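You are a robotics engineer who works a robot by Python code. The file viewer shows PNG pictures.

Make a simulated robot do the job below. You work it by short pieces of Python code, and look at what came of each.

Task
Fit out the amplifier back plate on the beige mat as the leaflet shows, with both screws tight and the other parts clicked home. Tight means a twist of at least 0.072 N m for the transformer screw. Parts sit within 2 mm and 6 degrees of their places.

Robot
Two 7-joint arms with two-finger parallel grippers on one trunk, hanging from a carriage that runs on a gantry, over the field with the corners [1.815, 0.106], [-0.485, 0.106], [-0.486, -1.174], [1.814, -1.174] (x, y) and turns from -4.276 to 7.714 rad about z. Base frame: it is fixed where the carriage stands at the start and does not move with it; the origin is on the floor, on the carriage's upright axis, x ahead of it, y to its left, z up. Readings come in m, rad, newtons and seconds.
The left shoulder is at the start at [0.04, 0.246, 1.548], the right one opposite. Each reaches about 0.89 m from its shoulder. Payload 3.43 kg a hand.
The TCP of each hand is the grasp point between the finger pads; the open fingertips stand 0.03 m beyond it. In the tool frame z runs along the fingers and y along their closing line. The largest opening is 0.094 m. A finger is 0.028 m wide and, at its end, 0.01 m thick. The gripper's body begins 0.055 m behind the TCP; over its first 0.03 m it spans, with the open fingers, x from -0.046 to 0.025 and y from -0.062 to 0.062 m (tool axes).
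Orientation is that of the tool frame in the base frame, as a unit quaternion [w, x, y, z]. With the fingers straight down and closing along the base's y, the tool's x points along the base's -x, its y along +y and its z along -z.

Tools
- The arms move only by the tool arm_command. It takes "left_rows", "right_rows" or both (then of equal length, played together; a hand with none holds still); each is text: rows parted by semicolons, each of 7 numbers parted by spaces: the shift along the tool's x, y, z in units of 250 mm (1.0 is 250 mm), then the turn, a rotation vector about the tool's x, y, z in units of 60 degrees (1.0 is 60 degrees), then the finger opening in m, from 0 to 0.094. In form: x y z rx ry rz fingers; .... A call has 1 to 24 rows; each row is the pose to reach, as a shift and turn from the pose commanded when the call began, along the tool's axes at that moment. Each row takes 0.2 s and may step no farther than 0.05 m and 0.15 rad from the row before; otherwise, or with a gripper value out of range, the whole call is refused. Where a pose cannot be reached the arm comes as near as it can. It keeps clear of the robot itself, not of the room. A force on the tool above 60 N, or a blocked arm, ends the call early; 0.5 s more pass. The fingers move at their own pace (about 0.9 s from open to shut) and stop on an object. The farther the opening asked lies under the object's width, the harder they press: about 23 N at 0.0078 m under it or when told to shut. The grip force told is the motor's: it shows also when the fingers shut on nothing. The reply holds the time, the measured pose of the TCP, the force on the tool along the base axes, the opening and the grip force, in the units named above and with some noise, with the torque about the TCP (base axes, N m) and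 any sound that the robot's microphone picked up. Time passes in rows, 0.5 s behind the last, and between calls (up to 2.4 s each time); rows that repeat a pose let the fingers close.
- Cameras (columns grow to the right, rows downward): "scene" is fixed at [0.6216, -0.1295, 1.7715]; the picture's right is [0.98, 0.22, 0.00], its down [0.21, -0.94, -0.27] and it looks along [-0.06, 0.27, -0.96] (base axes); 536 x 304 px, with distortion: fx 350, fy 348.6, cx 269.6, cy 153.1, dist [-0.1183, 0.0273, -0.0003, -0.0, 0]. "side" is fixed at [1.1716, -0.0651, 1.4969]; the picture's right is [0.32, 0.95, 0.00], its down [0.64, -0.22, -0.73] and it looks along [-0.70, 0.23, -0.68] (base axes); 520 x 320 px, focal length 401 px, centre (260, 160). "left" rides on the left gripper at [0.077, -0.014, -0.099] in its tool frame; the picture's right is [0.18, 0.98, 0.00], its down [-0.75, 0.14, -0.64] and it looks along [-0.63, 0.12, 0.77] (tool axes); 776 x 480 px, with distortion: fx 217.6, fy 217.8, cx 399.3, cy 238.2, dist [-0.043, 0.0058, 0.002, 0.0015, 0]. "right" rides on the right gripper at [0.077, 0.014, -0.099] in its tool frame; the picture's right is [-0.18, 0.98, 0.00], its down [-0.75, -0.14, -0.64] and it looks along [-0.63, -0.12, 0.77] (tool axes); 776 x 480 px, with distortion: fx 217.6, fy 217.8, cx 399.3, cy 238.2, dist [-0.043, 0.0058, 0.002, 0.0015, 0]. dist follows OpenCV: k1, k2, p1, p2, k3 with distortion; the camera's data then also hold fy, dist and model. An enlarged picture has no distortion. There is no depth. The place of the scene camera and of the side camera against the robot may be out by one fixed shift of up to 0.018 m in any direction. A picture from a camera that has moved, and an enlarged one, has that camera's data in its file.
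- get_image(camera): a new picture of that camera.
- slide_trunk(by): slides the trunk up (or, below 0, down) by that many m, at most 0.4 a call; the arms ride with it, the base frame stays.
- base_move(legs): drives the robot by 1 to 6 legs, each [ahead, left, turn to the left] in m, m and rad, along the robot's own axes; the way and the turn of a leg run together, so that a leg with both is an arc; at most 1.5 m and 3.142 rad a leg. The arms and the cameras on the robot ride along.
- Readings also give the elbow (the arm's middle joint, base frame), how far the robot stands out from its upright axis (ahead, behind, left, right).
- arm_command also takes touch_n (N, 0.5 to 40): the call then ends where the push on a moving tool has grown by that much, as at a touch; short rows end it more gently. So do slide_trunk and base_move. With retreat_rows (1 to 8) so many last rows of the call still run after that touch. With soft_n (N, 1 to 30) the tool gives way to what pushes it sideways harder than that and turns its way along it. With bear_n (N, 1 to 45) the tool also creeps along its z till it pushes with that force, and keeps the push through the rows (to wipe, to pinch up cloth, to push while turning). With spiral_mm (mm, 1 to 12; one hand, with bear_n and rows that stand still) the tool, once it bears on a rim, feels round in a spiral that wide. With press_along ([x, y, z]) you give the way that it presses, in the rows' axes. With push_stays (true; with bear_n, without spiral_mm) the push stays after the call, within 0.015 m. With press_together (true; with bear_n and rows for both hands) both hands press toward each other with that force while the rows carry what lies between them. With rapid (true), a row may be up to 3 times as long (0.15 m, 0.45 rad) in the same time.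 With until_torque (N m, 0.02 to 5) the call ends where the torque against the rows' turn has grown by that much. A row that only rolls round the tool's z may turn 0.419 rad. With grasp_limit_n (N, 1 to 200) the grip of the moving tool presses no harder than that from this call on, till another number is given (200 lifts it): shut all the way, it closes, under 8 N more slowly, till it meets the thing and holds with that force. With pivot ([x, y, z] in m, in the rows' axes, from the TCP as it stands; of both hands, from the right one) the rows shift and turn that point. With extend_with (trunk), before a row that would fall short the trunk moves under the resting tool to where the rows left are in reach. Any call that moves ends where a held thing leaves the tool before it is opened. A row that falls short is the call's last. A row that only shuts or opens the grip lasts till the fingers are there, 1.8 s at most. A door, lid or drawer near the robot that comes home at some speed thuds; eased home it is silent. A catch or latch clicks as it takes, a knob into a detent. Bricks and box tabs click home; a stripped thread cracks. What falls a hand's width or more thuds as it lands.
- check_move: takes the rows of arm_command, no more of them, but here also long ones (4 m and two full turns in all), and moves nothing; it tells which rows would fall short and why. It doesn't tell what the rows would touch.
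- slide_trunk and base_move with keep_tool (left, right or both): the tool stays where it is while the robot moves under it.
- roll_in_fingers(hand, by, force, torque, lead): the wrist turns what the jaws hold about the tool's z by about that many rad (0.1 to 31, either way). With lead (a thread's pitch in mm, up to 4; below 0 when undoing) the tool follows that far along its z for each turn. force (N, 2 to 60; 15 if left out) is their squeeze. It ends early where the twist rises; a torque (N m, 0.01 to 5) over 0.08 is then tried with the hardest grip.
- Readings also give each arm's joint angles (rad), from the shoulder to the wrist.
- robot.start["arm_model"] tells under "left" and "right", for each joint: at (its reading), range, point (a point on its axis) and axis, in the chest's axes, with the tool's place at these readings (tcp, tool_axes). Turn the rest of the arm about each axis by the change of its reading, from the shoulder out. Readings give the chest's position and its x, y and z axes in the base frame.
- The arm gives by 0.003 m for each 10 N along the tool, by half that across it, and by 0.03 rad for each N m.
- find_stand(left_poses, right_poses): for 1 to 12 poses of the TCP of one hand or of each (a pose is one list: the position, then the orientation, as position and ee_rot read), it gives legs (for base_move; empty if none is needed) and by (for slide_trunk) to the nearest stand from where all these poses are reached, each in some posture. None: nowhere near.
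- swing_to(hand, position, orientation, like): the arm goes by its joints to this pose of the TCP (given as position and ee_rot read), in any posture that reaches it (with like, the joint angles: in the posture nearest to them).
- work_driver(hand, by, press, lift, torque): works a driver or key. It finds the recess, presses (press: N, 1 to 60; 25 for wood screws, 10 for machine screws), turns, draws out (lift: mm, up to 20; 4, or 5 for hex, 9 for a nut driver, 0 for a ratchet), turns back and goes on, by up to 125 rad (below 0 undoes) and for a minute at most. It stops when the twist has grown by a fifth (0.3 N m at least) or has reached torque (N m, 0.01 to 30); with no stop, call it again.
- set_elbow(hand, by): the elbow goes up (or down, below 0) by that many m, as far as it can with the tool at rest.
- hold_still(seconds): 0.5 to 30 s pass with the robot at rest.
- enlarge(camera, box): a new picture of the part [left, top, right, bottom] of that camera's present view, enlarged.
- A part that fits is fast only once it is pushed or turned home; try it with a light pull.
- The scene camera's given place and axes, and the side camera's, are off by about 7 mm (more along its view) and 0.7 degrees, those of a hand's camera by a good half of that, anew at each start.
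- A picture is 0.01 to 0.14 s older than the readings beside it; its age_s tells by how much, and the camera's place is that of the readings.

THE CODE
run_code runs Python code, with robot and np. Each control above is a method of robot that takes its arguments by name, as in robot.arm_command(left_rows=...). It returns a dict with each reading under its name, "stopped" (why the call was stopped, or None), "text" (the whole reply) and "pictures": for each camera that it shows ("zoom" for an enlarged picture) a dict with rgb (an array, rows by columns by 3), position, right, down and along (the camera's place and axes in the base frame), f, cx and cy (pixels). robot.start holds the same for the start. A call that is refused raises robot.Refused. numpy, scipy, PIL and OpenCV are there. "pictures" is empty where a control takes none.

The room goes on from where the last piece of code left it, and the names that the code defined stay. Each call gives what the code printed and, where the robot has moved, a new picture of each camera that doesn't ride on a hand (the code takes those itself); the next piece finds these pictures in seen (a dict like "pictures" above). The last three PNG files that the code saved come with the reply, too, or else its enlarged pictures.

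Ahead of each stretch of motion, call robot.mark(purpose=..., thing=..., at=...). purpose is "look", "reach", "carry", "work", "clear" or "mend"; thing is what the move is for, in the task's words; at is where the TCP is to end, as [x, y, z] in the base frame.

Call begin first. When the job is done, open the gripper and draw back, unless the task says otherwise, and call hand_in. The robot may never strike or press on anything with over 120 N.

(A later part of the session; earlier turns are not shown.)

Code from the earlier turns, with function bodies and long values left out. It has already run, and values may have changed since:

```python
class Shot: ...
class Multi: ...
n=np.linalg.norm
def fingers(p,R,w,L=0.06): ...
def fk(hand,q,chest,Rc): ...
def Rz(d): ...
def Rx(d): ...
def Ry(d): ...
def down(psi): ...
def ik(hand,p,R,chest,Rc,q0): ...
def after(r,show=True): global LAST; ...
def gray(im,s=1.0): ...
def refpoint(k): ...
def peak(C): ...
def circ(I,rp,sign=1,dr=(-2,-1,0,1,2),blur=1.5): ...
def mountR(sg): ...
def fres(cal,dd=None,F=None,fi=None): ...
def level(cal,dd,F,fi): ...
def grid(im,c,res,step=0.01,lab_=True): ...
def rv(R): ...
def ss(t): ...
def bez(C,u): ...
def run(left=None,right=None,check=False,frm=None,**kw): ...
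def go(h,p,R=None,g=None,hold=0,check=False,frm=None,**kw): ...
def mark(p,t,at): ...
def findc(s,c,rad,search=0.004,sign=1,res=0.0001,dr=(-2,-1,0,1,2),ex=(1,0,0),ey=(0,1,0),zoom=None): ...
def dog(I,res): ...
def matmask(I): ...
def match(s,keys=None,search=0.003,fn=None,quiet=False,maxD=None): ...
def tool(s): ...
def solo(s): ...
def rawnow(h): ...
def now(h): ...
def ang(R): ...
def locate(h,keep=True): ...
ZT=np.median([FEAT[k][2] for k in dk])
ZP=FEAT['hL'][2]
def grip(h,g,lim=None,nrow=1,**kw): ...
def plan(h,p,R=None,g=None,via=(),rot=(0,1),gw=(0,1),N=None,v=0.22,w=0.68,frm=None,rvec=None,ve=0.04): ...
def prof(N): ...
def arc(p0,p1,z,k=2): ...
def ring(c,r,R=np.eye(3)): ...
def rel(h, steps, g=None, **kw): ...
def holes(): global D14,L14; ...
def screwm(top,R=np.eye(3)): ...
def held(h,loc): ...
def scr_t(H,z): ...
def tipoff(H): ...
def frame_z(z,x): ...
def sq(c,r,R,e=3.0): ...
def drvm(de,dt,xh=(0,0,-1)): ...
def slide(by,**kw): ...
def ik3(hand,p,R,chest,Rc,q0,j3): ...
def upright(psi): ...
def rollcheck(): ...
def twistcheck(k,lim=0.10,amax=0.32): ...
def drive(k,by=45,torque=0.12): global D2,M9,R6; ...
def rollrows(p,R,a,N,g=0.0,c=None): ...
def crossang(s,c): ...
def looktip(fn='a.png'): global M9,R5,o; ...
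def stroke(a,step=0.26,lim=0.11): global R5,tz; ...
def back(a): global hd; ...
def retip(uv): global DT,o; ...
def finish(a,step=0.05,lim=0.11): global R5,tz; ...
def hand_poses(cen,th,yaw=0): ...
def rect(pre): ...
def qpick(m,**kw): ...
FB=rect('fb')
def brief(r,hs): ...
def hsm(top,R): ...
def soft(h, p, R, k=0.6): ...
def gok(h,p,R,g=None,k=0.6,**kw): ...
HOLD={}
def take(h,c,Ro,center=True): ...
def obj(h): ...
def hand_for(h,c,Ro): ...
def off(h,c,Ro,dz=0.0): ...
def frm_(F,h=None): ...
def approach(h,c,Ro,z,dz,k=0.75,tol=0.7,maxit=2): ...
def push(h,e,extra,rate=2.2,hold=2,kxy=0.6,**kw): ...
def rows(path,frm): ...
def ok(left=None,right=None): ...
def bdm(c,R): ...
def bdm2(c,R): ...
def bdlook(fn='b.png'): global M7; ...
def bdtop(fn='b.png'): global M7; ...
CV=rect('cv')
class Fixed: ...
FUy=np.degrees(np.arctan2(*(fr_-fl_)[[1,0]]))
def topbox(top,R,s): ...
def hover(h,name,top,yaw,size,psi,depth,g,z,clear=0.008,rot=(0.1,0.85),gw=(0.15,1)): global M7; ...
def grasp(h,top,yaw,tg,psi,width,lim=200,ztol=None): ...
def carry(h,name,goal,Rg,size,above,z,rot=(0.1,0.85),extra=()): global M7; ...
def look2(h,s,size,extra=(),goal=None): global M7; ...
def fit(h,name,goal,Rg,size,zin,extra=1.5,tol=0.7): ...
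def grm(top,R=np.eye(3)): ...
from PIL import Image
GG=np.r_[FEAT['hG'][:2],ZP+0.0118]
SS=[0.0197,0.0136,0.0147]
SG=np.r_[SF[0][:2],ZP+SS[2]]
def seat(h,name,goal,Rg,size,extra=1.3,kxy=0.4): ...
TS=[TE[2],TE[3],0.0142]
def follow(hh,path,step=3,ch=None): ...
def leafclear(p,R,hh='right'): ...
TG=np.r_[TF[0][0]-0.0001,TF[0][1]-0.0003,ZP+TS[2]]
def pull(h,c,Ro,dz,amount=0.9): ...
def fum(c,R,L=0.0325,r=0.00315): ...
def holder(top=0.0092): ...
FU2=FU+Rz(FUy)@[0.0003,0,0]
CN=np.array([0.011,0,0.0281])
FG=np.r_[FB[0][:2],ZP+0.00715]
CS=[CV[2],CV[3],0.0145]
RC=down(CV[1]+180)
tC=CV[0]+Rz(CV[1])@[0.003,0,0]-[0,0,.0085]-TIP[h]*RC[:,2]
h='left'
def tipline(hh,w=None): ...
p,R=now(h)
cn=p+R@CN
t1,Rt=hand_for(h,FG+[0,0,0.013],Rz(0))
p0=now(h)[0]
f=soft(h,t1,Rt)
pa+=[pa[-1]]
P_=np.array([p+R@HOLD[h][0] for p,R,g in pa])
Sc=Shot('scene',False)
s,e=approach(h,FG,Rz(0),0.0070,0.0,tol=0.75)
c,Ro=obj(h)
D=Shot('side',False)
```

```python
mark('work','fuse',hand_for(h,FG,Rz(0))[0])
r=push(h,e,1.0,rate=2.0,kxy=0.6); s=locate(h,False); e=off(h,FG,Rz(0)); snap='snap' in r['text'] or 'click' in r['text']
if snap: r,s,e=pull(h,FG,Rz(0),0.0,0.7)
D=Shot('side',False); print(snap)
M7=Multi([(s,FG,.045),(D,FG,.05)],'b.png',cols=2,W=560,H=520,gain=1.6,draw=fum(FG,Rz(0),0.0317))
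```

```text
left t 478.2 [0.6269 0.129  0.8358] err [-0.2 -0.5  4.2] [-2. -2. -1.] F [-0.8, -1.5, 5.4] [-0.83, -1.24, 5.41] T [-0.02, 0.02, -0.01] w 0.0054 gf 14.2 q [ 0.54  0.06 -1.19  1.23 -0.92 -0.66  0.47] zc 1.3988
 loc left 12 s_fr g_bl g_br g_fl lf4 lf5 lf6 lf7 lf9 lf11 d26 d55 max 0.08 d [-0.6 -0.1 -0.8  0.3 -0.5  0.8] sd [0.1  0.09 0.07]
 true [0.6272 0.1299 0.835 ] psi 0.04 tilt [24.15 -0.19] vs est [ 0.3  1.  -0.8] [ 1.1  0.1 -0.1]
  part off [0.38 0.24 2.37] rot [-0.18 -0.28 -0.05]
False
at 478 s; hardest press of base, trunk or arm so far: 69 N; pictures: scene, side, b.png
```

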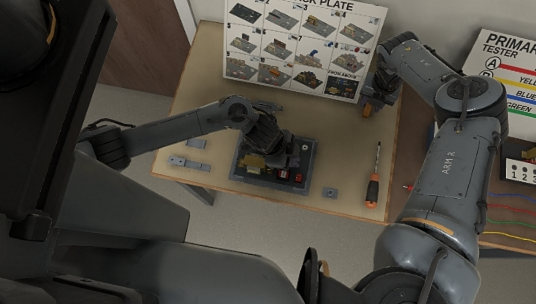

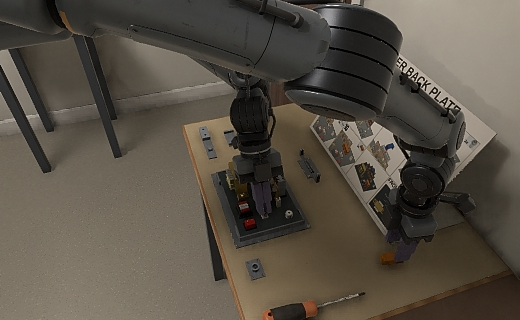

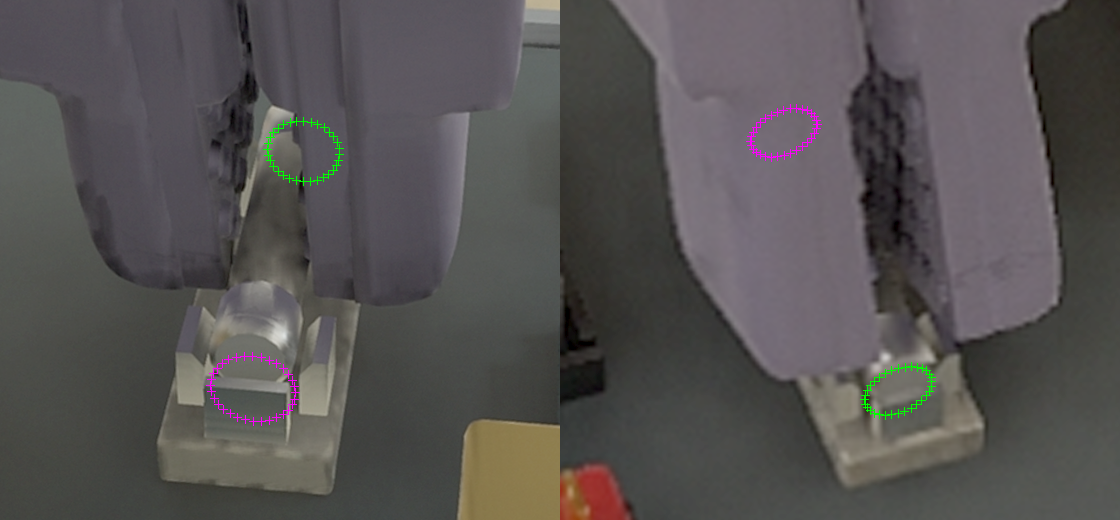

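```python
r=rel(h,[(0,0,-1.3),(0,0,-2.6),(0,0,-2.6),(0,0,-2.6)]); s=locate(h,False); e=off(h,FG,Rz(0)); snap='snap' in r['text'] or 'click' in r['text']
D=Shot('side',False); print(snap)
M7=Multi([(s,FG,.045),(D,FG,.05)],'b.png',cols=2,W=560,H=520,gain=1.6,draw=fum(FG,Rz(0),0.0317))
```

```text
left t 479.1 [0.6275 0.129  0.8331] err [ 0.3 -1.   0.7] [-2.  2. -2.] F [-1.5, -1.8, 7.3] [-1.24, -1.87, 7.25] T [-0.04, 0.06, 0.04] w 0.0054 gf 14.5 q [ 0.54  0.06 -1.19  1.23 -0.91 -0.66  0.46] zc 1.3989
  >> heard: snap
 loc left 12 s_fr g_bl g_br g_fl lf4 lf5 lf6 lf7 lf9 lf11 d26 d55 max 0.10 d [ 2.6 -1.8 -0.6  1.1 -0.4  0.8] sd [0.1  0.1  0.07]
 true [0.6272 0.13   0.8329] psi -0.01 tilt [24.14 -0.2 ] vs est [0.  0.  0.5] [ 0.1  0.2 -0.8]
  part off [0.41 0.27 0.27] rot [-0.18 -0.26 -0.1 ]
True
at 479 s; hardest press of base, trunk or arm so far: 69 N; pictures: scene, side, b.png
```

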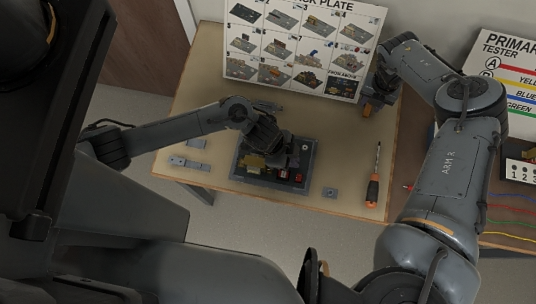

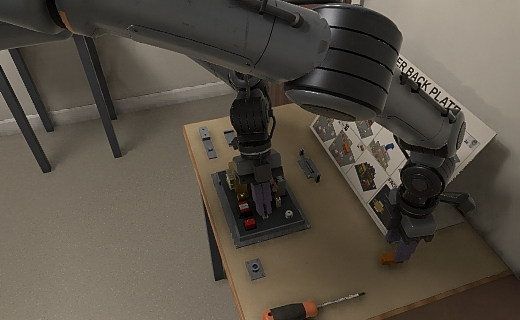

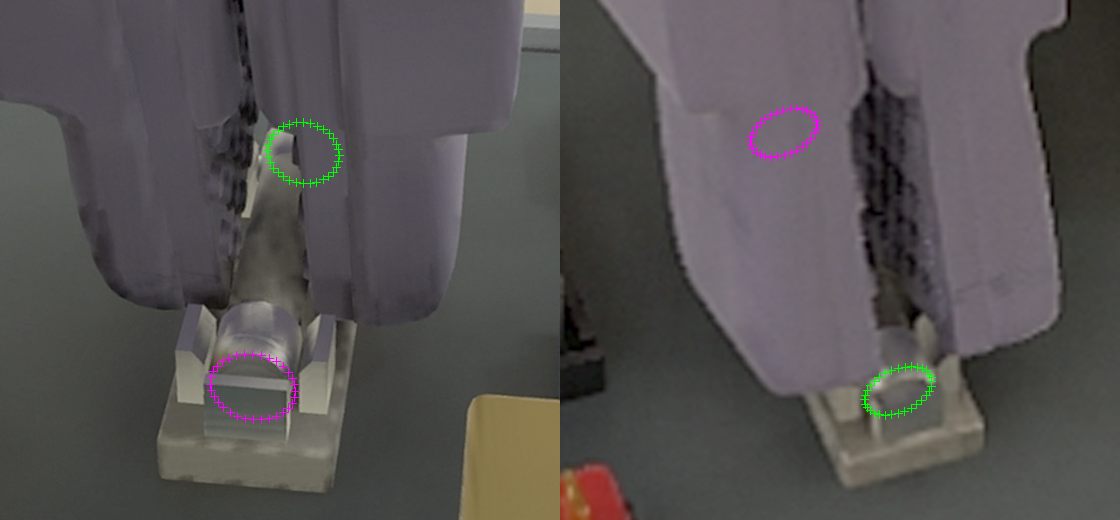

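```python
r=rel(h,[(0,0,2.1),(0,0,4.2),(0,0,4.2),(0,0,4.2)]); s=locate(h,False); e=off(h,FG,Rz(0))
D=Shot('side',False)
M7=Multi([(s,FG,.045),(D,FG,.05)],'b.png',cols=2,W=560,H=520,gain=1.6,draw=fum(FG,Rz(0),0.0317))
```

```text
left t 480.0 [0.6275 0.1289 0.8331] err [ 0.2 -1.1 -4. ] [-1.  4. -0.] F [1.4, -0.1, -2.1] [0.5, 0.49, -2.39] T [0.0, -0.02, 0.01] w 0.0054 gf 14.1 q [ 0.54  0.06 -1.19  1.23 -0.91 -0.66  0.46] zc 1.3987
 loc left 12 s_fr g_bl g_br g_fl lf4 lf5 lf6 lf7 lf9 lf11 d26 d55 max 0.09 d [ 2.5 -1.9 -0.6  1.1 -0.3  0.8] sd [0.1  0.09 0.07]
 true [0.6273 0.1299 0.8329] psi 0.04 tilt [24.05 -0.13] vs est [-0.2  1.  -0.2] [ 1.7 -2.1  1.4]
  part off [0.41 0.21 0.27] rot [-0.13 -0.17 -0.02]
at 480 s; hardest press of base, trunk or arm so far: 69 N; pictures: scene, side, b.png
```

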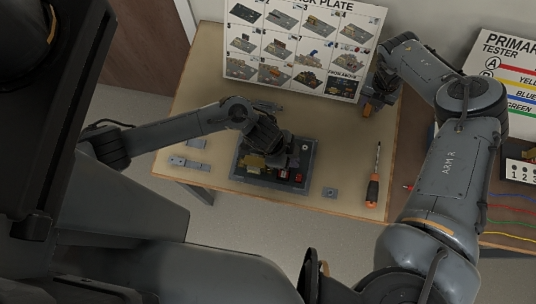

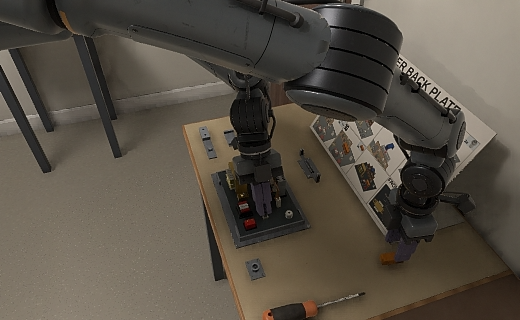

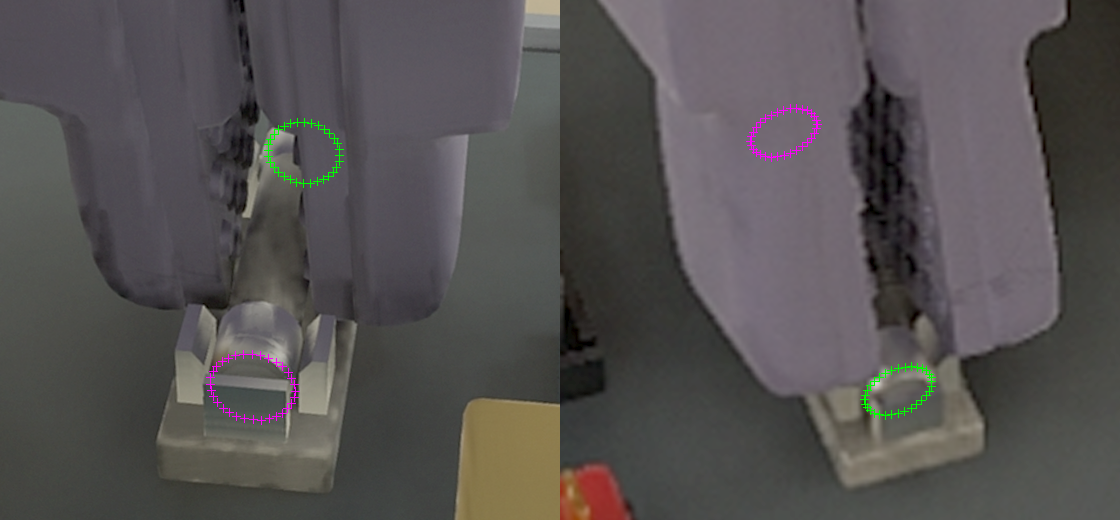

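```python
pk=np.array([0.43,0.148,0.96])
mark('clear','fuse',pk); grip(h,0.014)
p0,R0=now(h)
pa=plan(h,pk,R0,0.07,via=[p0+[-0.003,0,0.04],p0+[-0.008,0,0.10],p0+[-0.02,0,0.115],np.r_[0.53,0.14,0.96]],gw=(0.45,1))
P_=np.array([p+R@CN for p,R,g in pa]); print(np.round(np.c_[P_,[g for p,R,g in pa]],3))
assert ok(left=pa); r=run(left=pa)
Lf=locate('left'); D=Shot('side',False); Sc=Shot('scene',False); h='right'; s=locate(h)
M7=Multi([(Lf,FG,.06),(D,FG,.055),(Sc,FG,.055)],'b.png',cols=3,W=460,H=440,gain=1.5,draw=fum(FG,Rz(0),0.0317))
c=CV[0]-[0,0,.006]
M8=Multi([(s,c,.065),(D,c,.065),(Sc,c,.065)],'c.png',cols=3,W=460,H=440,gain=1.5,draw=[topbox(CV[0],Rz(CV[1]),CS)])
```

```text
left t 481.0 [0.6272 0.1292 0.8348] err [-0.1 -0.6  1.8] [-1. -1. -0.] F [-0.5, 0.8, -0.3] [0.04, 0.42, -2.15] T [-0.01, -0.03, 0.01] w 0.0144 gf 0.1 q [ 0.54  0.06 -1.19  1.23 -0.92 -0.66  0.47] zc 1.3988
[[0.629 0.13  0.808 0.014]
 [0.627 0.13  0.825 0.014]
 [0.623 0.13  0.856 0.014]
 [0.604 0.131 0.895 0.014]
 [0.568 0.135 0.916 0.07 ]
 [0.527 0.139 0.925 0.07 ]
 [0.495 0.142 0.928 0.07 ]
 [0.471 0.145 0.929 0.07 ]
 [0.454 0.146 0.93  0.07 ]
 [0.442 0.147 0.93  0.07 ]
 [0.434 0.148 0.93  0.07 ]
 [0.432 0.148 0.93  0.07 ]]
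left t 483.8 [0.4309 0.1483 0.9628] err [0.9 0.3 2.8] [ 3. -2.  1.] F [0.2, 0.1, -0.7]  T [-0.02, 0.0, -0.01] w 0.0703 gf 0.0 q [ 0.74  0.63 -1.14  1.86 -1.24 -0.39  0.86] zc 1.3986
 loc left 24 j_bl j_fl s_bl s_br s_fl s_fr g_bl g_br lf0 lf1 lf2 lf3 lf4 lf8 lf10 d31 d38 d42 d44 d46 d47 d54 d55 d99 max 0.20 d [ 0.9 -0.5 -2.   0.7 -0.9 -1.5] sd [0.06 0.09 0.09]
 true [0.4299 0.1487 0.9622] psi -0.04 tilt [24.16  0.16] vs est [-0.1  0.7  2.2] [ 5.1 -2.   0.9]
 loc right 9 j_bl s_br d0 d2 d26 d28 d31 d38 d44 max 0.09 d [-0.9  1.6  0.8 -0.9 -0.1 -0.9] sd [0.05 0.07 0.13]
 true [0.8235 0.3467 0.8464] psi -99.60 tilt [-0.23  0.16] vs est [-0.7  0.8  0.1] [2.8 3.9 0. ]
at 484 s; hardest press of base, trunk or arm so far: 69 N; pictures: scene, side, b.png, c.png
```

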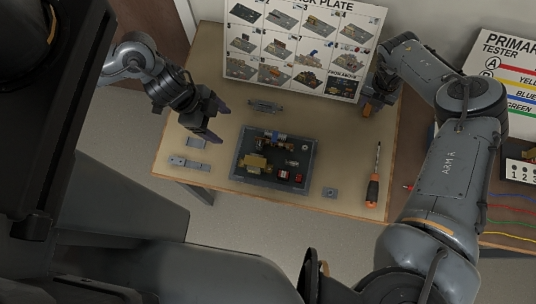

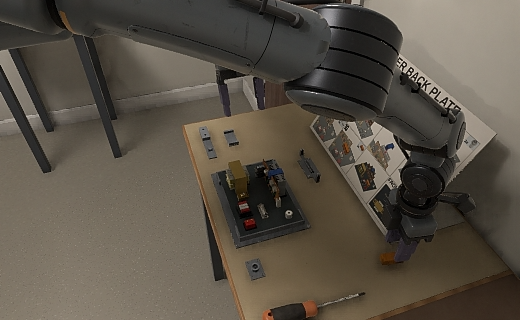

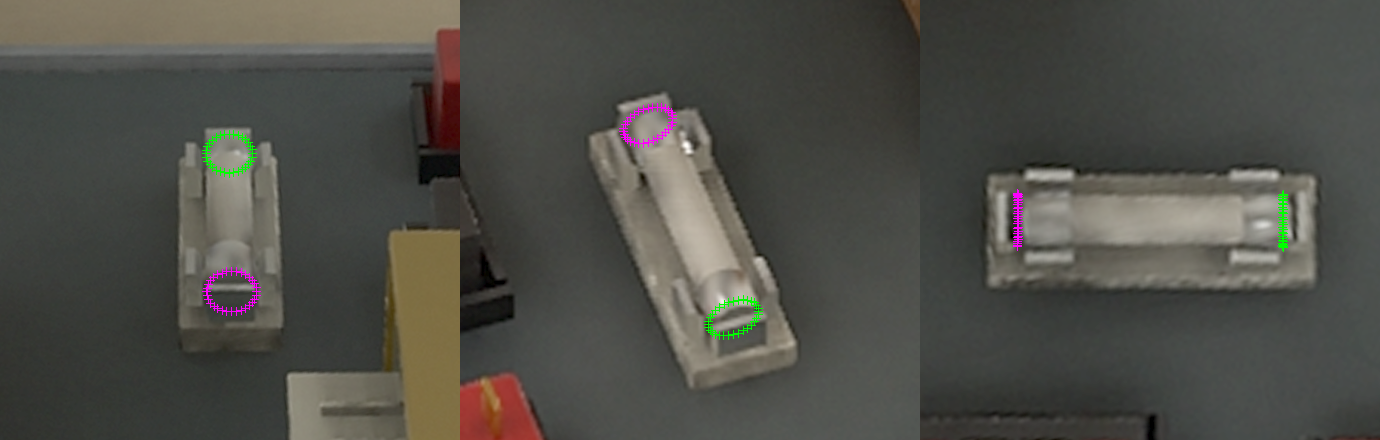

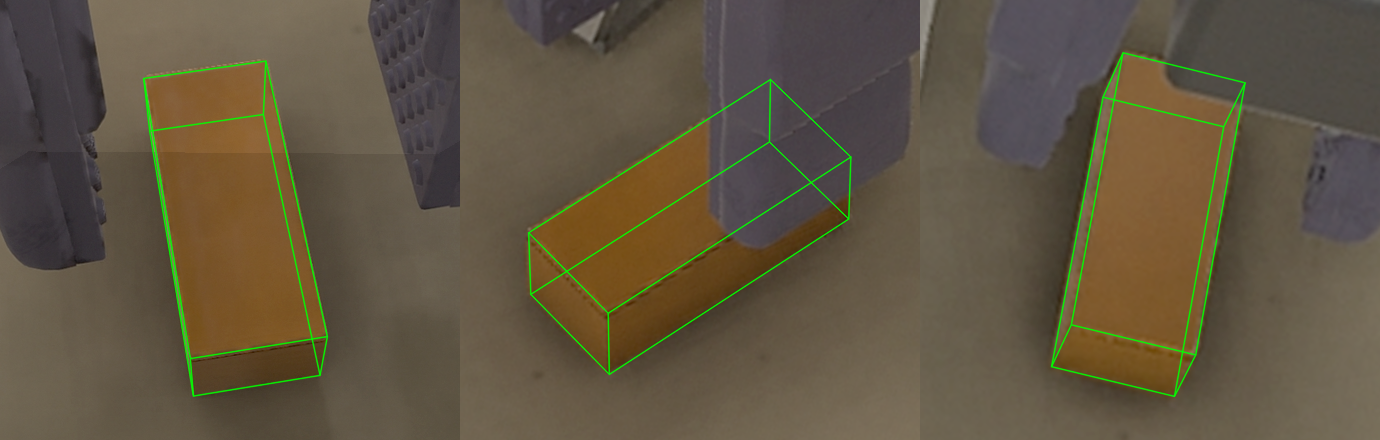

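```python
mark('reach','fuse cover',tC)
r=gok(h,tC,RC,v=0.05,ve=0.02); assert n(r[h+'_wrist_force'])<3.5 and not r['stopped']
locate(h,False); d=(tC-now(h)[0])*1e3; assert n(d)<3.5
r=grip(h,0.0,200); s=locate(h); assert abs(r[h+'_grip_width']-0.0175)<0.003
take(h,CV[0],Rz(CV[1]))
CG=np.r_[FB[0][:2],ZP+CS[2]]
e=carry(h,'fuse cover',CG,Rz(0),CS,0.018,0.905,rot=(0.08,0.7),extra=holder()[0])
```

```text
right t 485.0 [0.8237 0.3435 0.8161] err [-0.5 -2.4 -0.2] [-0.  3.  2.] F [0.9, -0.8, -0.6]  T [-0.02, -0.01, -0.04] w 0.0351 gf 0.1 q [ 1.21  0.43 -2.19  0.78 -0.77  0.26 -0.79] zc 1.3986
 loc right 7 s_br d0 d2 d26 d28 d31 d38 max 0.08 d [-1.   2.5 -0.9  0.2 -0.9 -0.8] sd [0.05 0.06 0.12]
 true [0.8245 0.3447 0.816 ] psi -99.56 tilt [-0.26  0.04] vs est [ 0.3 -1.1 -0.3] [0.7 4.5 0.8]
right t 485.7 [0.8239 0.3436 0.8161] err [-0.6 -1.1  0. ] [-1. -1.  1.] F [0.0, -1.1, 0.1] [-0.17, -0.03, 0.14] T [0.03, -0.01, -0.02] w 0.0172 gf 22.6 q [ 1.21  0.43 -2.19  0.78 -0.77  0.26 -0.79] zc 1.3986
 loc right 6 s_br d0 d2 d26 d28 d38 max 0.11 d [-1.5  2.4 -1.   0.3 -0.8 -1. ] sd [0.06 0.06 0.13]
 true [0.8247 0.3449 0.8162] psi -99.57 tilt [-0.23  0.08] vs est [0.2 0.2 0.2] [ 0.6 -0.5 -0.2]
  in tool [-2.17 -0.52 22.78]
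right t 490.2 [0.6347 0.1296 0.8501] err [0.2 0.1 0.3] [-5. -1. -1.] F [-0.8, 0.4, -0.1]  T [0.0, 0.04, -0.02] w 0.0172 gf 23.3 q [ 1.06  0.55 -1.84  1.71 -1.08 -0.5   1.14] zc 1.3985
 loc right 14 j_br j_fr s_br s_fr lf2 lf3 lf4 lf5 lf10 d26 d28 d42 d54 d55 max 0.14 d [-3.3  2.3  0.6 -0.8  0.3  0.3] sd [0.06 0.06 0.08]
 true [0.6349 0.1307 0.8503] psi 179.94 tilt [ 0.27 -0.15] vs est [0.3 1.1 0.5] [-2.7 -4.  -1.1]
  part off [ 0.48  1.05 18.45] rot [-0.15 -0.23 -0.06]
at 490 s; hardest press of base, trunk or arm so far: 69 N; pictures: scene, side, b.png
```

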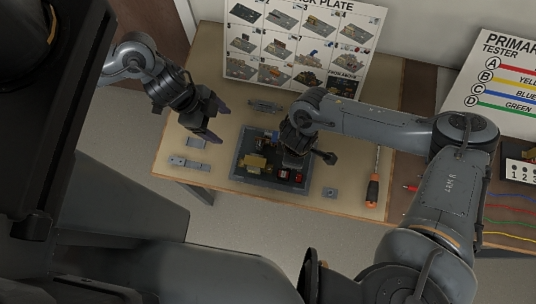

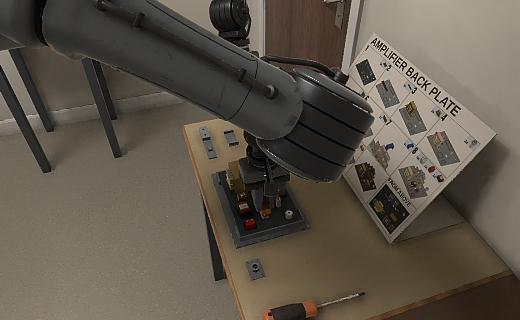

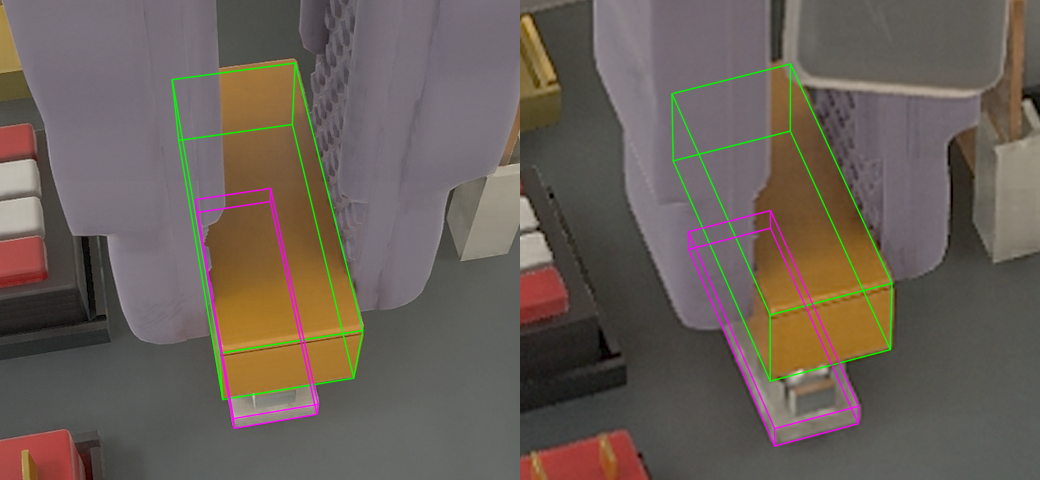

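```python
s=locate(h); Lf=locate('left',False); D=Shot('side',False); Sc=Shot('scene',False); c,Ro=obj(h)
M7=Multi([(s,c+[0.02,0,-.016],.035),(Lf,c+[-0.02,0,-.016],.05),(Lf,c+[0,0,0.0],.11),(D,c+[0.02,0,-.016],.04)],'b.png',cols=2,W=560,H=480,gain=1.6,draw=[topbox(c,Ro,CS),holder()[0]])
```

```text
loc right 14 j_br j_fr s_br s_fr lf2 lf3 lf4 lf5 lf10 d26 d28 d42 d54 d55 max 0.14 d [-3.4  2.3  0.5 -0.8  0.4  0.3] sd [0.06 0.06 0.08]
 true [0.6349 0.1307 0.8503] psi 179.93 tilt [ 0.27 -0.16] vs est [-0.  0.  0.] [-0.  -0.1 -0. ]
 loc left 25 j_bl j_fl s_bl s_br s_fl s_fr g_bl g_br lf0 lf1 lf2 lf3 lf4 lf8 lf10 d23 d31 d38 d42 d44 d46 d47 d54 d55 d99 max 0.28 d [ 0.7 -0.5 -1.9  0.7 -0.7 -1.4] sd [0.06 0.09 0.09]
 true [0.4299 0.1484 0.9621] psi -0.05 tilt [24.11  0.15] vs est [-0.  -0.3 -0.1] [-0.1  0.8 -0.2]
at 490 s; hardest press of base, trunk or arm so far: 69 N; pictures: b.png
```

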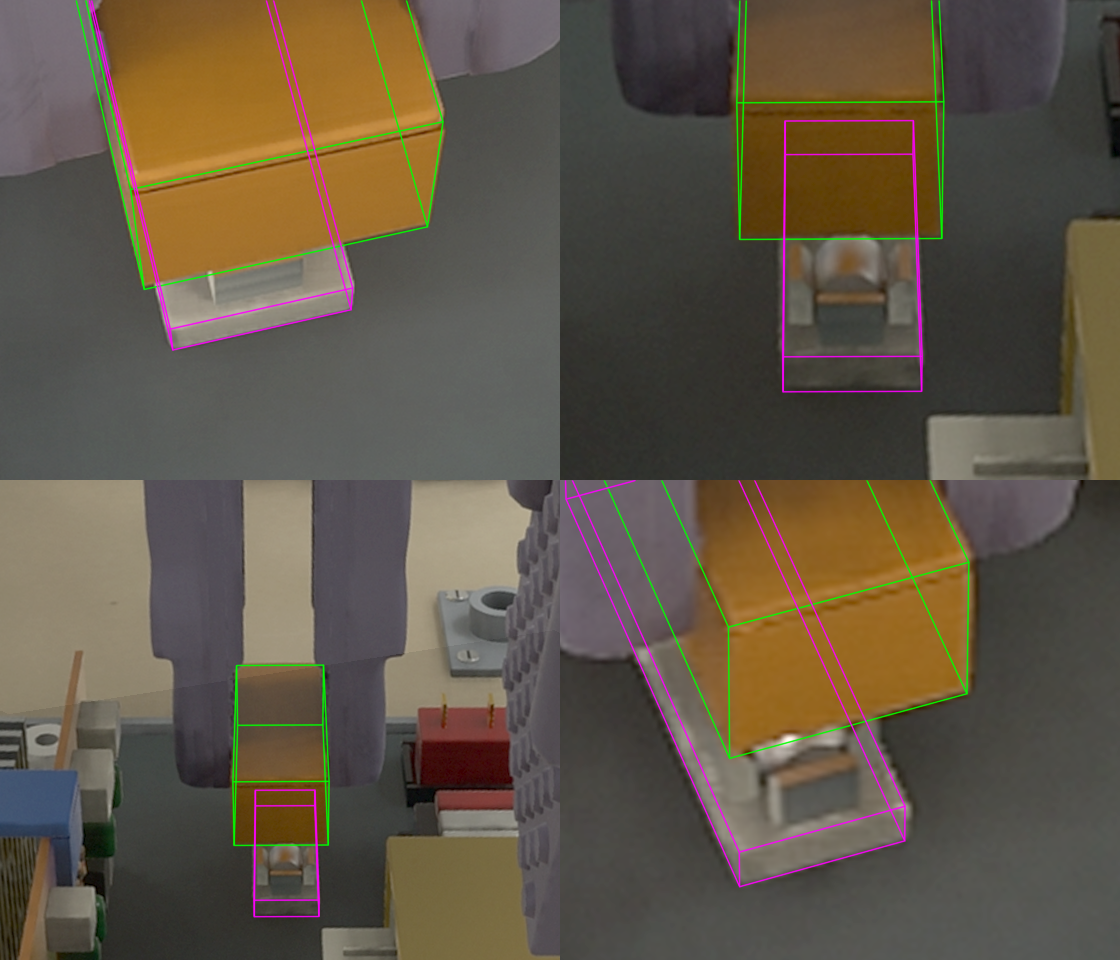

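```python
HOLD[h][0][0]-=0.0001
s,e=approach(h,CG,Rz(0),0.0110,CS[2],tol=0.9,maxit=1)
if abs(e[:2]).max()<0.9:
    dz=e[2]-5.6; r=rel(h,[(-0.5*e[0]*min(1,2*f),-0.5*e[1]*min(1,2*f),-dz*f) for f in prof(3)]); s=locate(h,False); e=off(h,CG,Rz(0),CS[2])
Lf=locate('left',False); D=Shot('side',False); c,Ro=obj(h)
M7=Multi([(s,c+[0.02,0,-.014],.035),(Lf,c+[-0.02,0,-.014],.04),(D,c+[0.02,0,-.014],.04)],'b.png',cols=3,W=460,H=440,gain=1.6,draw=[topbox(c,Ro,CS)])
```

```text
right t 491.3 [0.6345 0.1295 0.8426] err [-0.2 -0.1 -0.2] [-5. -3. -1.] F [0.7, -0.5, 0.1]  T [-0.01, -0.02, 0.03] w 0.0172 gf 23.4 q [ 1.04  0.54 -1.84  1.69 -1.06 -0.5   1.12] zc 1.3985
 loc right 12 j_br j_fr s_br s_fr lf2 lf3 lf4 d26 d28 d42 d54 d55 max 0.09 d [-0.7  1.1  1.4 -0.6  0.1 -0.1] sd [0.06 0.07 0.08]
 true [0.6349 0.13   0.842 ] psi 179.97 tilt [ 0.27 -0.15] vs est [ 0.3  0.4 -0.9] [-2.6 -4.  -0.5]
  part off [ 0.45  0.31 10.13] rot [-0.15 -0.23 -0.03]
right t 492.2 [0.6334 0.1292 0.8375] err [-1.3 -0.7  0.1] [-4.  2.  0.] F [-0.2, 0.1, -0.8]  T [-0.03, 0.01, 0.0] w 0.0172 gf 22.8 q [ 1.04  0.54 -1.85  1.67 -1.05 -0.5   1.11] zc 1.3985
 loc right 11 j_br j_fr s_br s_fr lf2 lf3 lf4 d28 d42 d54 d55 max 0.09 d [-1.7  4.2  0.8 -0.4  0.4 -0.6] sd [0.05 0.07 0.08]
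 true [0.6345 0.1304 0.8377] psi 179.92 tilt [ 0.25 -0.17] vs est [-0.2  0.5  0.2] [-0.3  0.2 -1. ]
  part off [-0.02  0.68  5.83] rot [-0.17 -0.22 -0.08]
 loc left 25 j_bl j_fl s_bl s_br s_fl s_fr g_bl g_br lf0 lf1 lf2 lf3 lf4 lf8 lf10 d23 d31 d38 d42 d44 d46 d47 d54 d55 d99 max 0.19 d [ 0.7 -0.3 -1.7  0.8 -0.7 -1.4] sd [0.06 0.09 0.09]
 true [0.4298 0.1485 0.9621] psi -0.05 tilt [24.11  0.13] vs est [-0.1  0.   0. ] [-0.3  0.1 -0.1]
at 492 s; hardest press of base, trunk or arm so far: 69 N; pictures: scene, side, b.png
```

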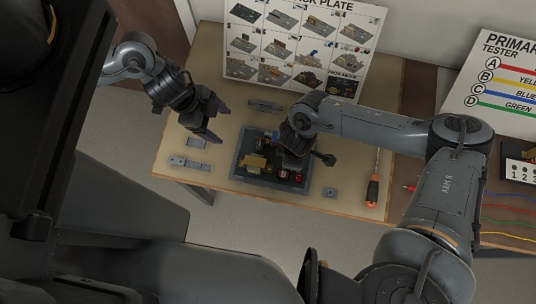

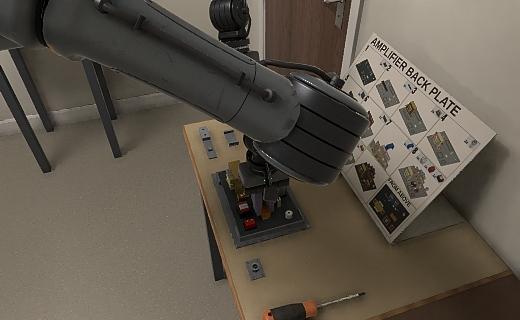

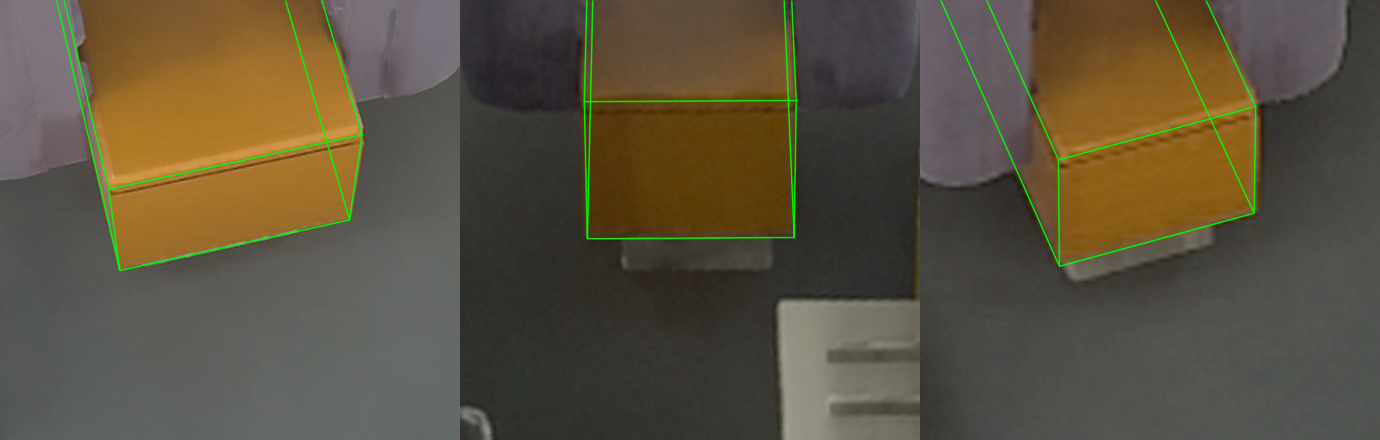

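```python
mark('work','fuse cover',hand_for(h,CG,Rz(0))[0])
r=rel(h,[(0,-0.5,-0.5),(0,-0.5,-1.4),(0,-0.45,-3.2),(0,-0.4,-5.2),(0,-0.4,-7.0),(0,-0.4,-7.0),(0,-0.4,-7.0)]); s=locate(h,False); e=off(h,CG,Rz(0),CS[2]); snap='snap' in r['text'] or 'click' in r['text']
if snap: r,s,e=pull(h,CG,Rz(0),CS[2],0.9)
print(snap); Lf=locate('left',False); D=Shot('side',False); c=CG
M7=Multi([(s,c+[0.02,0,-.012],.035),(Lf,c+[-0.02,0,-.012],.04),(D,c+[0.02,0,-.012],.04)],'b.png',cols=3,W=460,H=440,gain=1.6,draw=[topbox(CG,Rz(0),CS)])
```

```text
right t 493.7 [0.634  0.1293 0.8321] err [-0.5 -0.7  1.5] [2. 1. 3.] F [1.3, -0.5, 3.1] [0.68, -0.69, 3.05] T [0.13, -0.03, 0.01] w 0.0172 gf 23.3 q [ 1.03  0.53 -1.85  1.66 -1.04 -0.51  1.1 ] zc 1.3986
  >> heard: snap
 loc right 12 j_br j_fr s_br s_fr lf2 lf3 lf4 d26 d28 d42 d54 d55 max 0.09 d [-2.2  2.  -1.3  0.4 -0.1  0.1] sd [0.05 0.06 0.07]
 true [0.6348 0.1296 0.8317] psi 179.99 tilt [0.31 0.01] vs est [ 0.3 -0.4  1.1] [ 3.1 -0.9  1.3]
  part off [ 0.34  0.04 -0.1 ] rot [ 0.01 -0.27 -0.01]
right t 494.6 [0.634  0.1293 0.8322] err [-0.8 -0.4 -1.4] [0. 2. 1.] F [1.4, 0.2, -3.4] [1.84, 0.88, -2.95] T [0.12, -0.01, 0.0] w 0.0172 gf 22.8 q [ 1.03  0.53 -1.85  1.66 -1.04 -0.51  1.1 ] zc 1.3984
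 loc right 12 j_br j_fr s_br s_fr lf2 lf3 lf4 d26 d28 d42 d54 d55 max 0.12 d [-2.4  2.3 -1.   0.4 -0.1  0.1] sd [0.05 0.06 0.07]
 true [0.6348 0.1295 0.8317] psi 179.97 tilt [0.34 0.07] vs est [ 0.  -0.1 -1.8] [ 1.  -0.5 -0.4]
  part off [ 0.37  0.   -0.1 ] rot [ 0.07 -0.3  -0.03]
True
 loc left 25 j_bl j_fl s_bl s_br s_fl s_fr g_bl g_br lf0 lf1 lf2 lf3 lf4 lf8 lf10 d23 d31 d38 d42 d44 d46 d47 d54 d55 d99 max 0.20 d [ 0.7 -0.4 -1.8  0.8 -0.8 -1.4] sd [0.06 0.09 0.09]
 true [0.4301 0.1484 0.9622] psi -0.06 tilt [24.13  0.14] vs est [ 0.3 -0.   0.1] [ 0.2 -0.3 -0. ]
at 495 s; hardest press of base, trunk or arm so far: 69 N; pictures: scene, side, b.png
```

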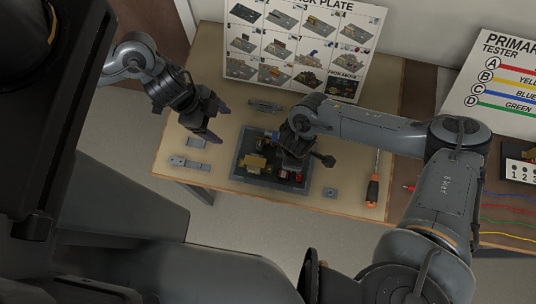

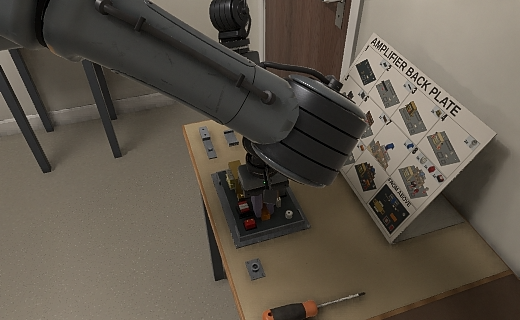

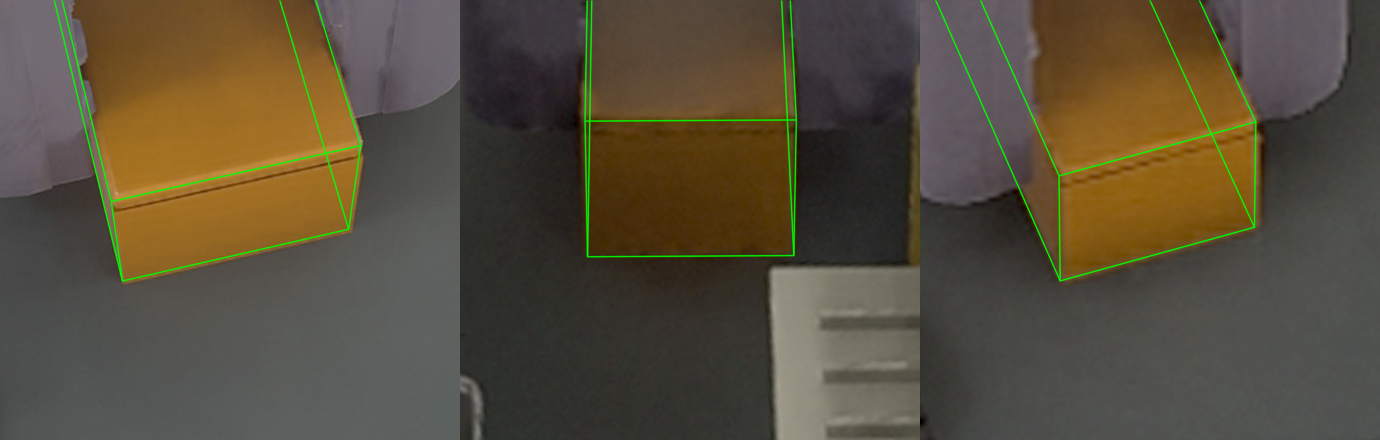

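```python
pk=np.array([0.82,0.17,0.96])
mark('clear','fuse cover',pk); grip(h,0.024)
p0,R0=now(h)
pa=plan(h,pk,R0,0.07,via=[p0+[0.0,0,0.04],p0+[0.005,0,0.09],p0+[0.03,0,0.11],np.r_[0.75,0.15,0.96]],gw=(0.45,1))
assert ok(right=pa); r=run(right=pa)
s=locate(h); Lf=locate('left'); D=Shot('side',False); Sc=Shot('scene',False)
c=np.array([0.585,0.135,0.81])
M7=Multi([(Sc,c,.25)],'a.png',cols=1,W=1100,H=850,gain=1.5)
M8=Multi([(D,c,.22),(Lf,c,.20),(s,c,.20)],'b.png',cols=3,W=600,H=650,gain=1.5)
M9=Multi([(Sc,np.array([0.58,0.43,0.905]),.46)],'c.png',cols=1,W=1400,H=900,gain=1.2)
```

```text
right t 495.5 [0.6321 0.1289 0.8334] err [-2.7 -0.7  1.7] [-4.  3.  0.] F [-0.6, -0.4, -0.8] [1.06, 0.44, -1.85] T [-0.01, 0.01, 0.02] w 0.0245 gf 0.1 q [ 1.03  0.53 -1.85  1.66 -1.04 -0.51  1.11] zc 1.3985
right t 498.4 [0.8211 0.1687 0.9603] err [ 1.1 -1.3  0.3] [ 1.  2. -2.] F [0.0, -0.4, -0.1]  T [-0.05, -0.02, 0.0] w 0.0699 gf 0.0 q [ 1.27  1.09 -1.77  1.93 -1.18 -0.29  0.84] zc 1.3991
 loc right 19 j_br s_fr g_br g_fl g_fr lf5 lf6 lf7 lf9 lf11 d0 d2 d23 d27 d31 d38 d42 d44 d46 max 0.20 d [-2.9  1.3  1.6 -0.  -0.1 -0.8] sd [0.1  0.12 0.12]
 true [0.8222 0.169  0.9603] psi 179.92 tilt [ 0.22 -0.03] vs est [ 2.2 -1.   0.3] [ 2.  -1.2 -1.3]
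 loc left 25 j_bl j_fl s_bl s_br s_fl s_fr g_bl g_br lf0 lf1 lf2 lf3 lf4 lf8 lf10 d23 d31 d38 d42 d44 d46 d47 d54 d55 d99 max 0.27 d [ 0.8 -0.4 -1.8  0.8 -0.7 -1.4] sd [0.06 0.09 0.09]
 true [0.4298 0.1485 0.9621] psi -0.05 tilt [24.11  0.14] vs est [-0.3  0.  -0.1] [-0.1  0.3  0.1]
at 498 s; hardest press of base, trunk or arm so far: 69 N; pictures: scene, side, a.png, b.png, c.png
```

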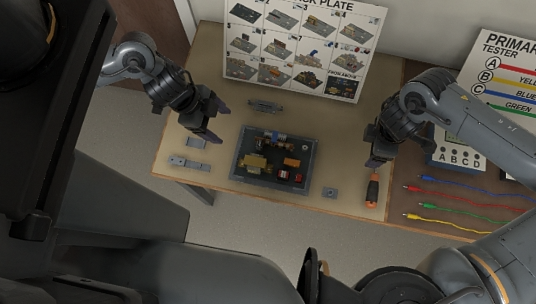

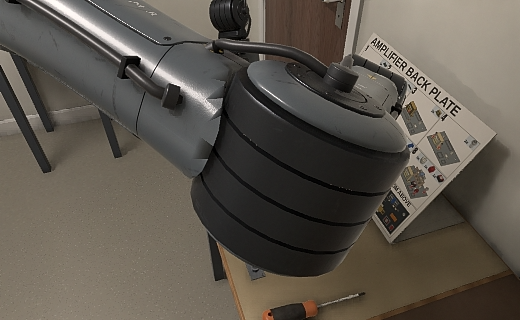

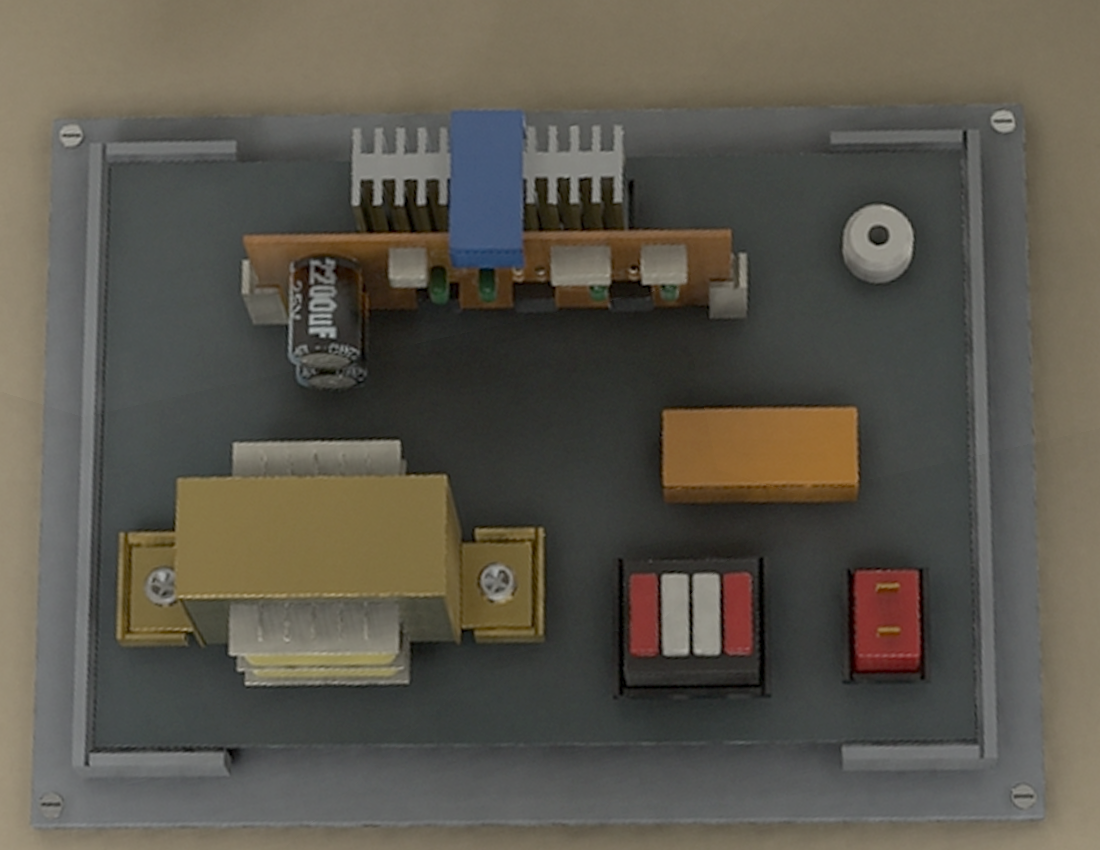

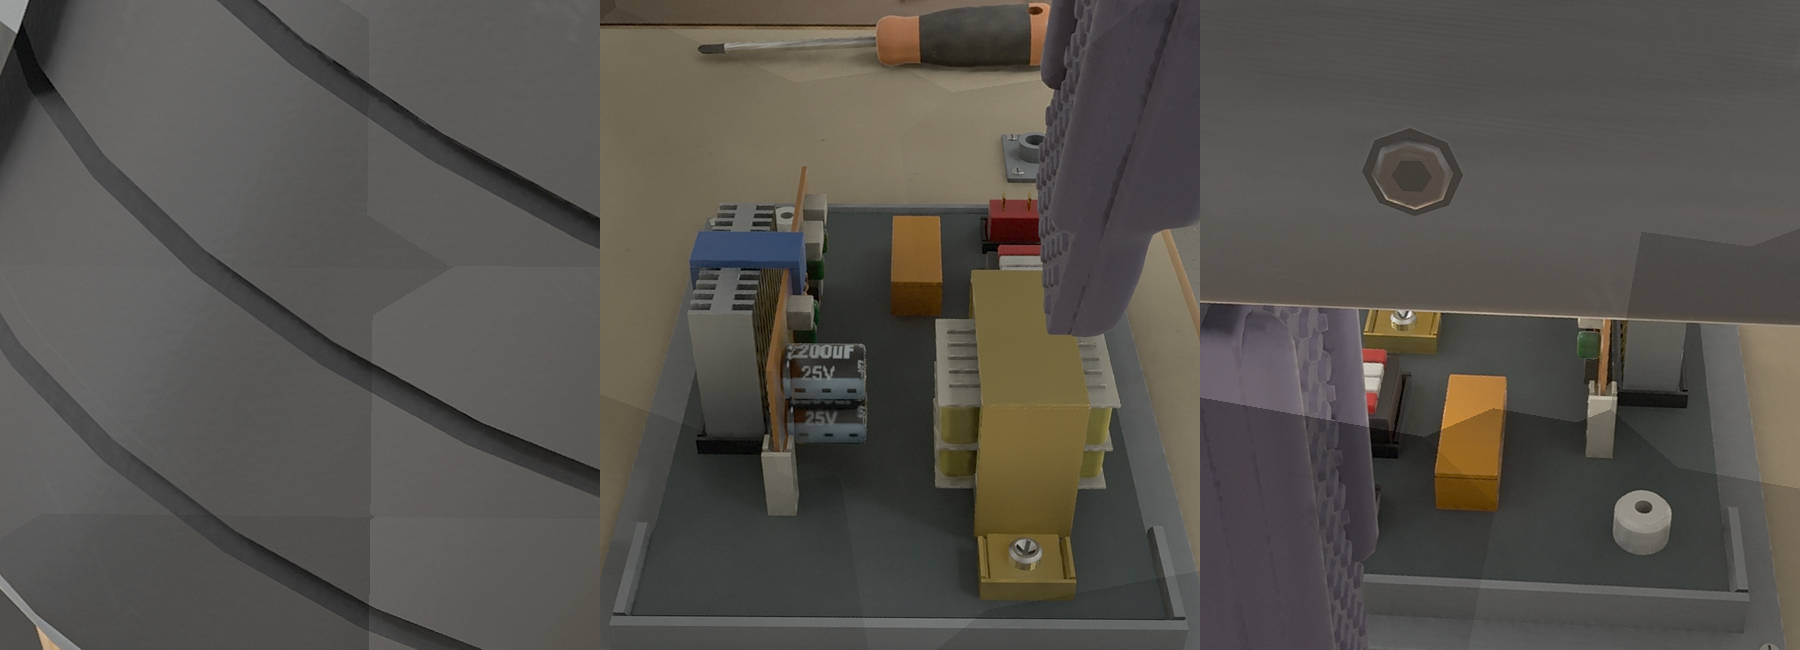

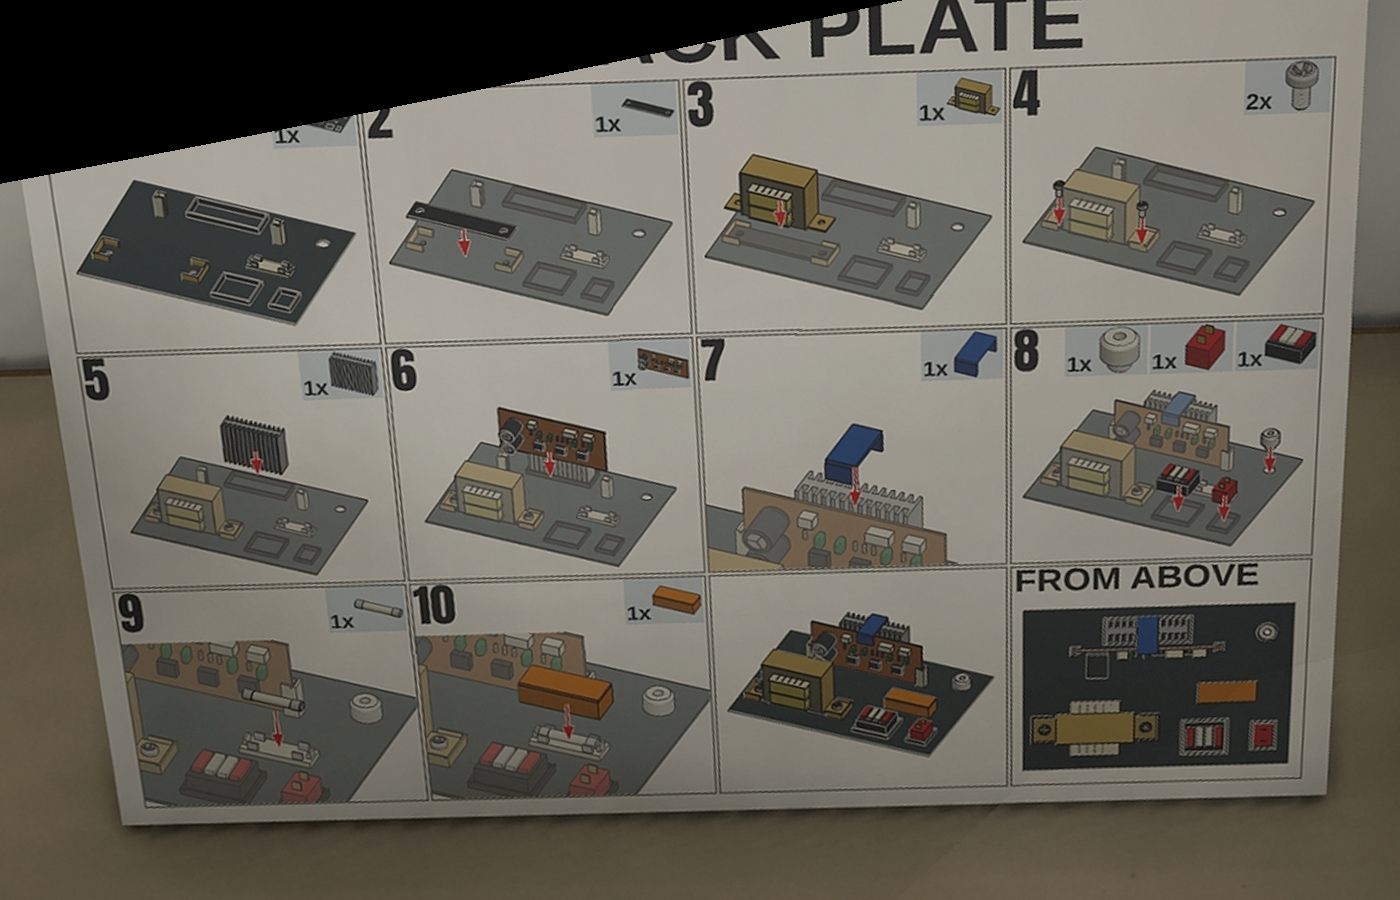

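```python
a=robot.start['pictures']['scene']['rgb']; b=robot.get_image(camera='scene')['pictures']['scene']['rgb']
im=Image.fromarray(np.vstack([a,b])); im.resize((im.width*2,im.height*2),Image.BICUBIC).save('c.png')
c=np.array([0.638,0.132,0.805]); dr=[topbox(CG,Rz(0),CS),topbox(TG,Rz(0),TS),topbox(SG,Rz(90),SS),grm(GG)[0]]
M7=Multi([(Sc,c,.14),(s,c,.14)],'a.png',cols=2,W=700,H=700,gain=1.5,draw=dr)
print(LAST['hardest press of base, trunk or arm so far'],LAST['stops so far'],LAST['left_grip_width'],LAST['right_grip_width'])
```

```text
69 N 1 0.0703 0.0699
at 498 s; hardest press of base, trunk or arm so far: 69 N; pictures: c.png, a.png
```

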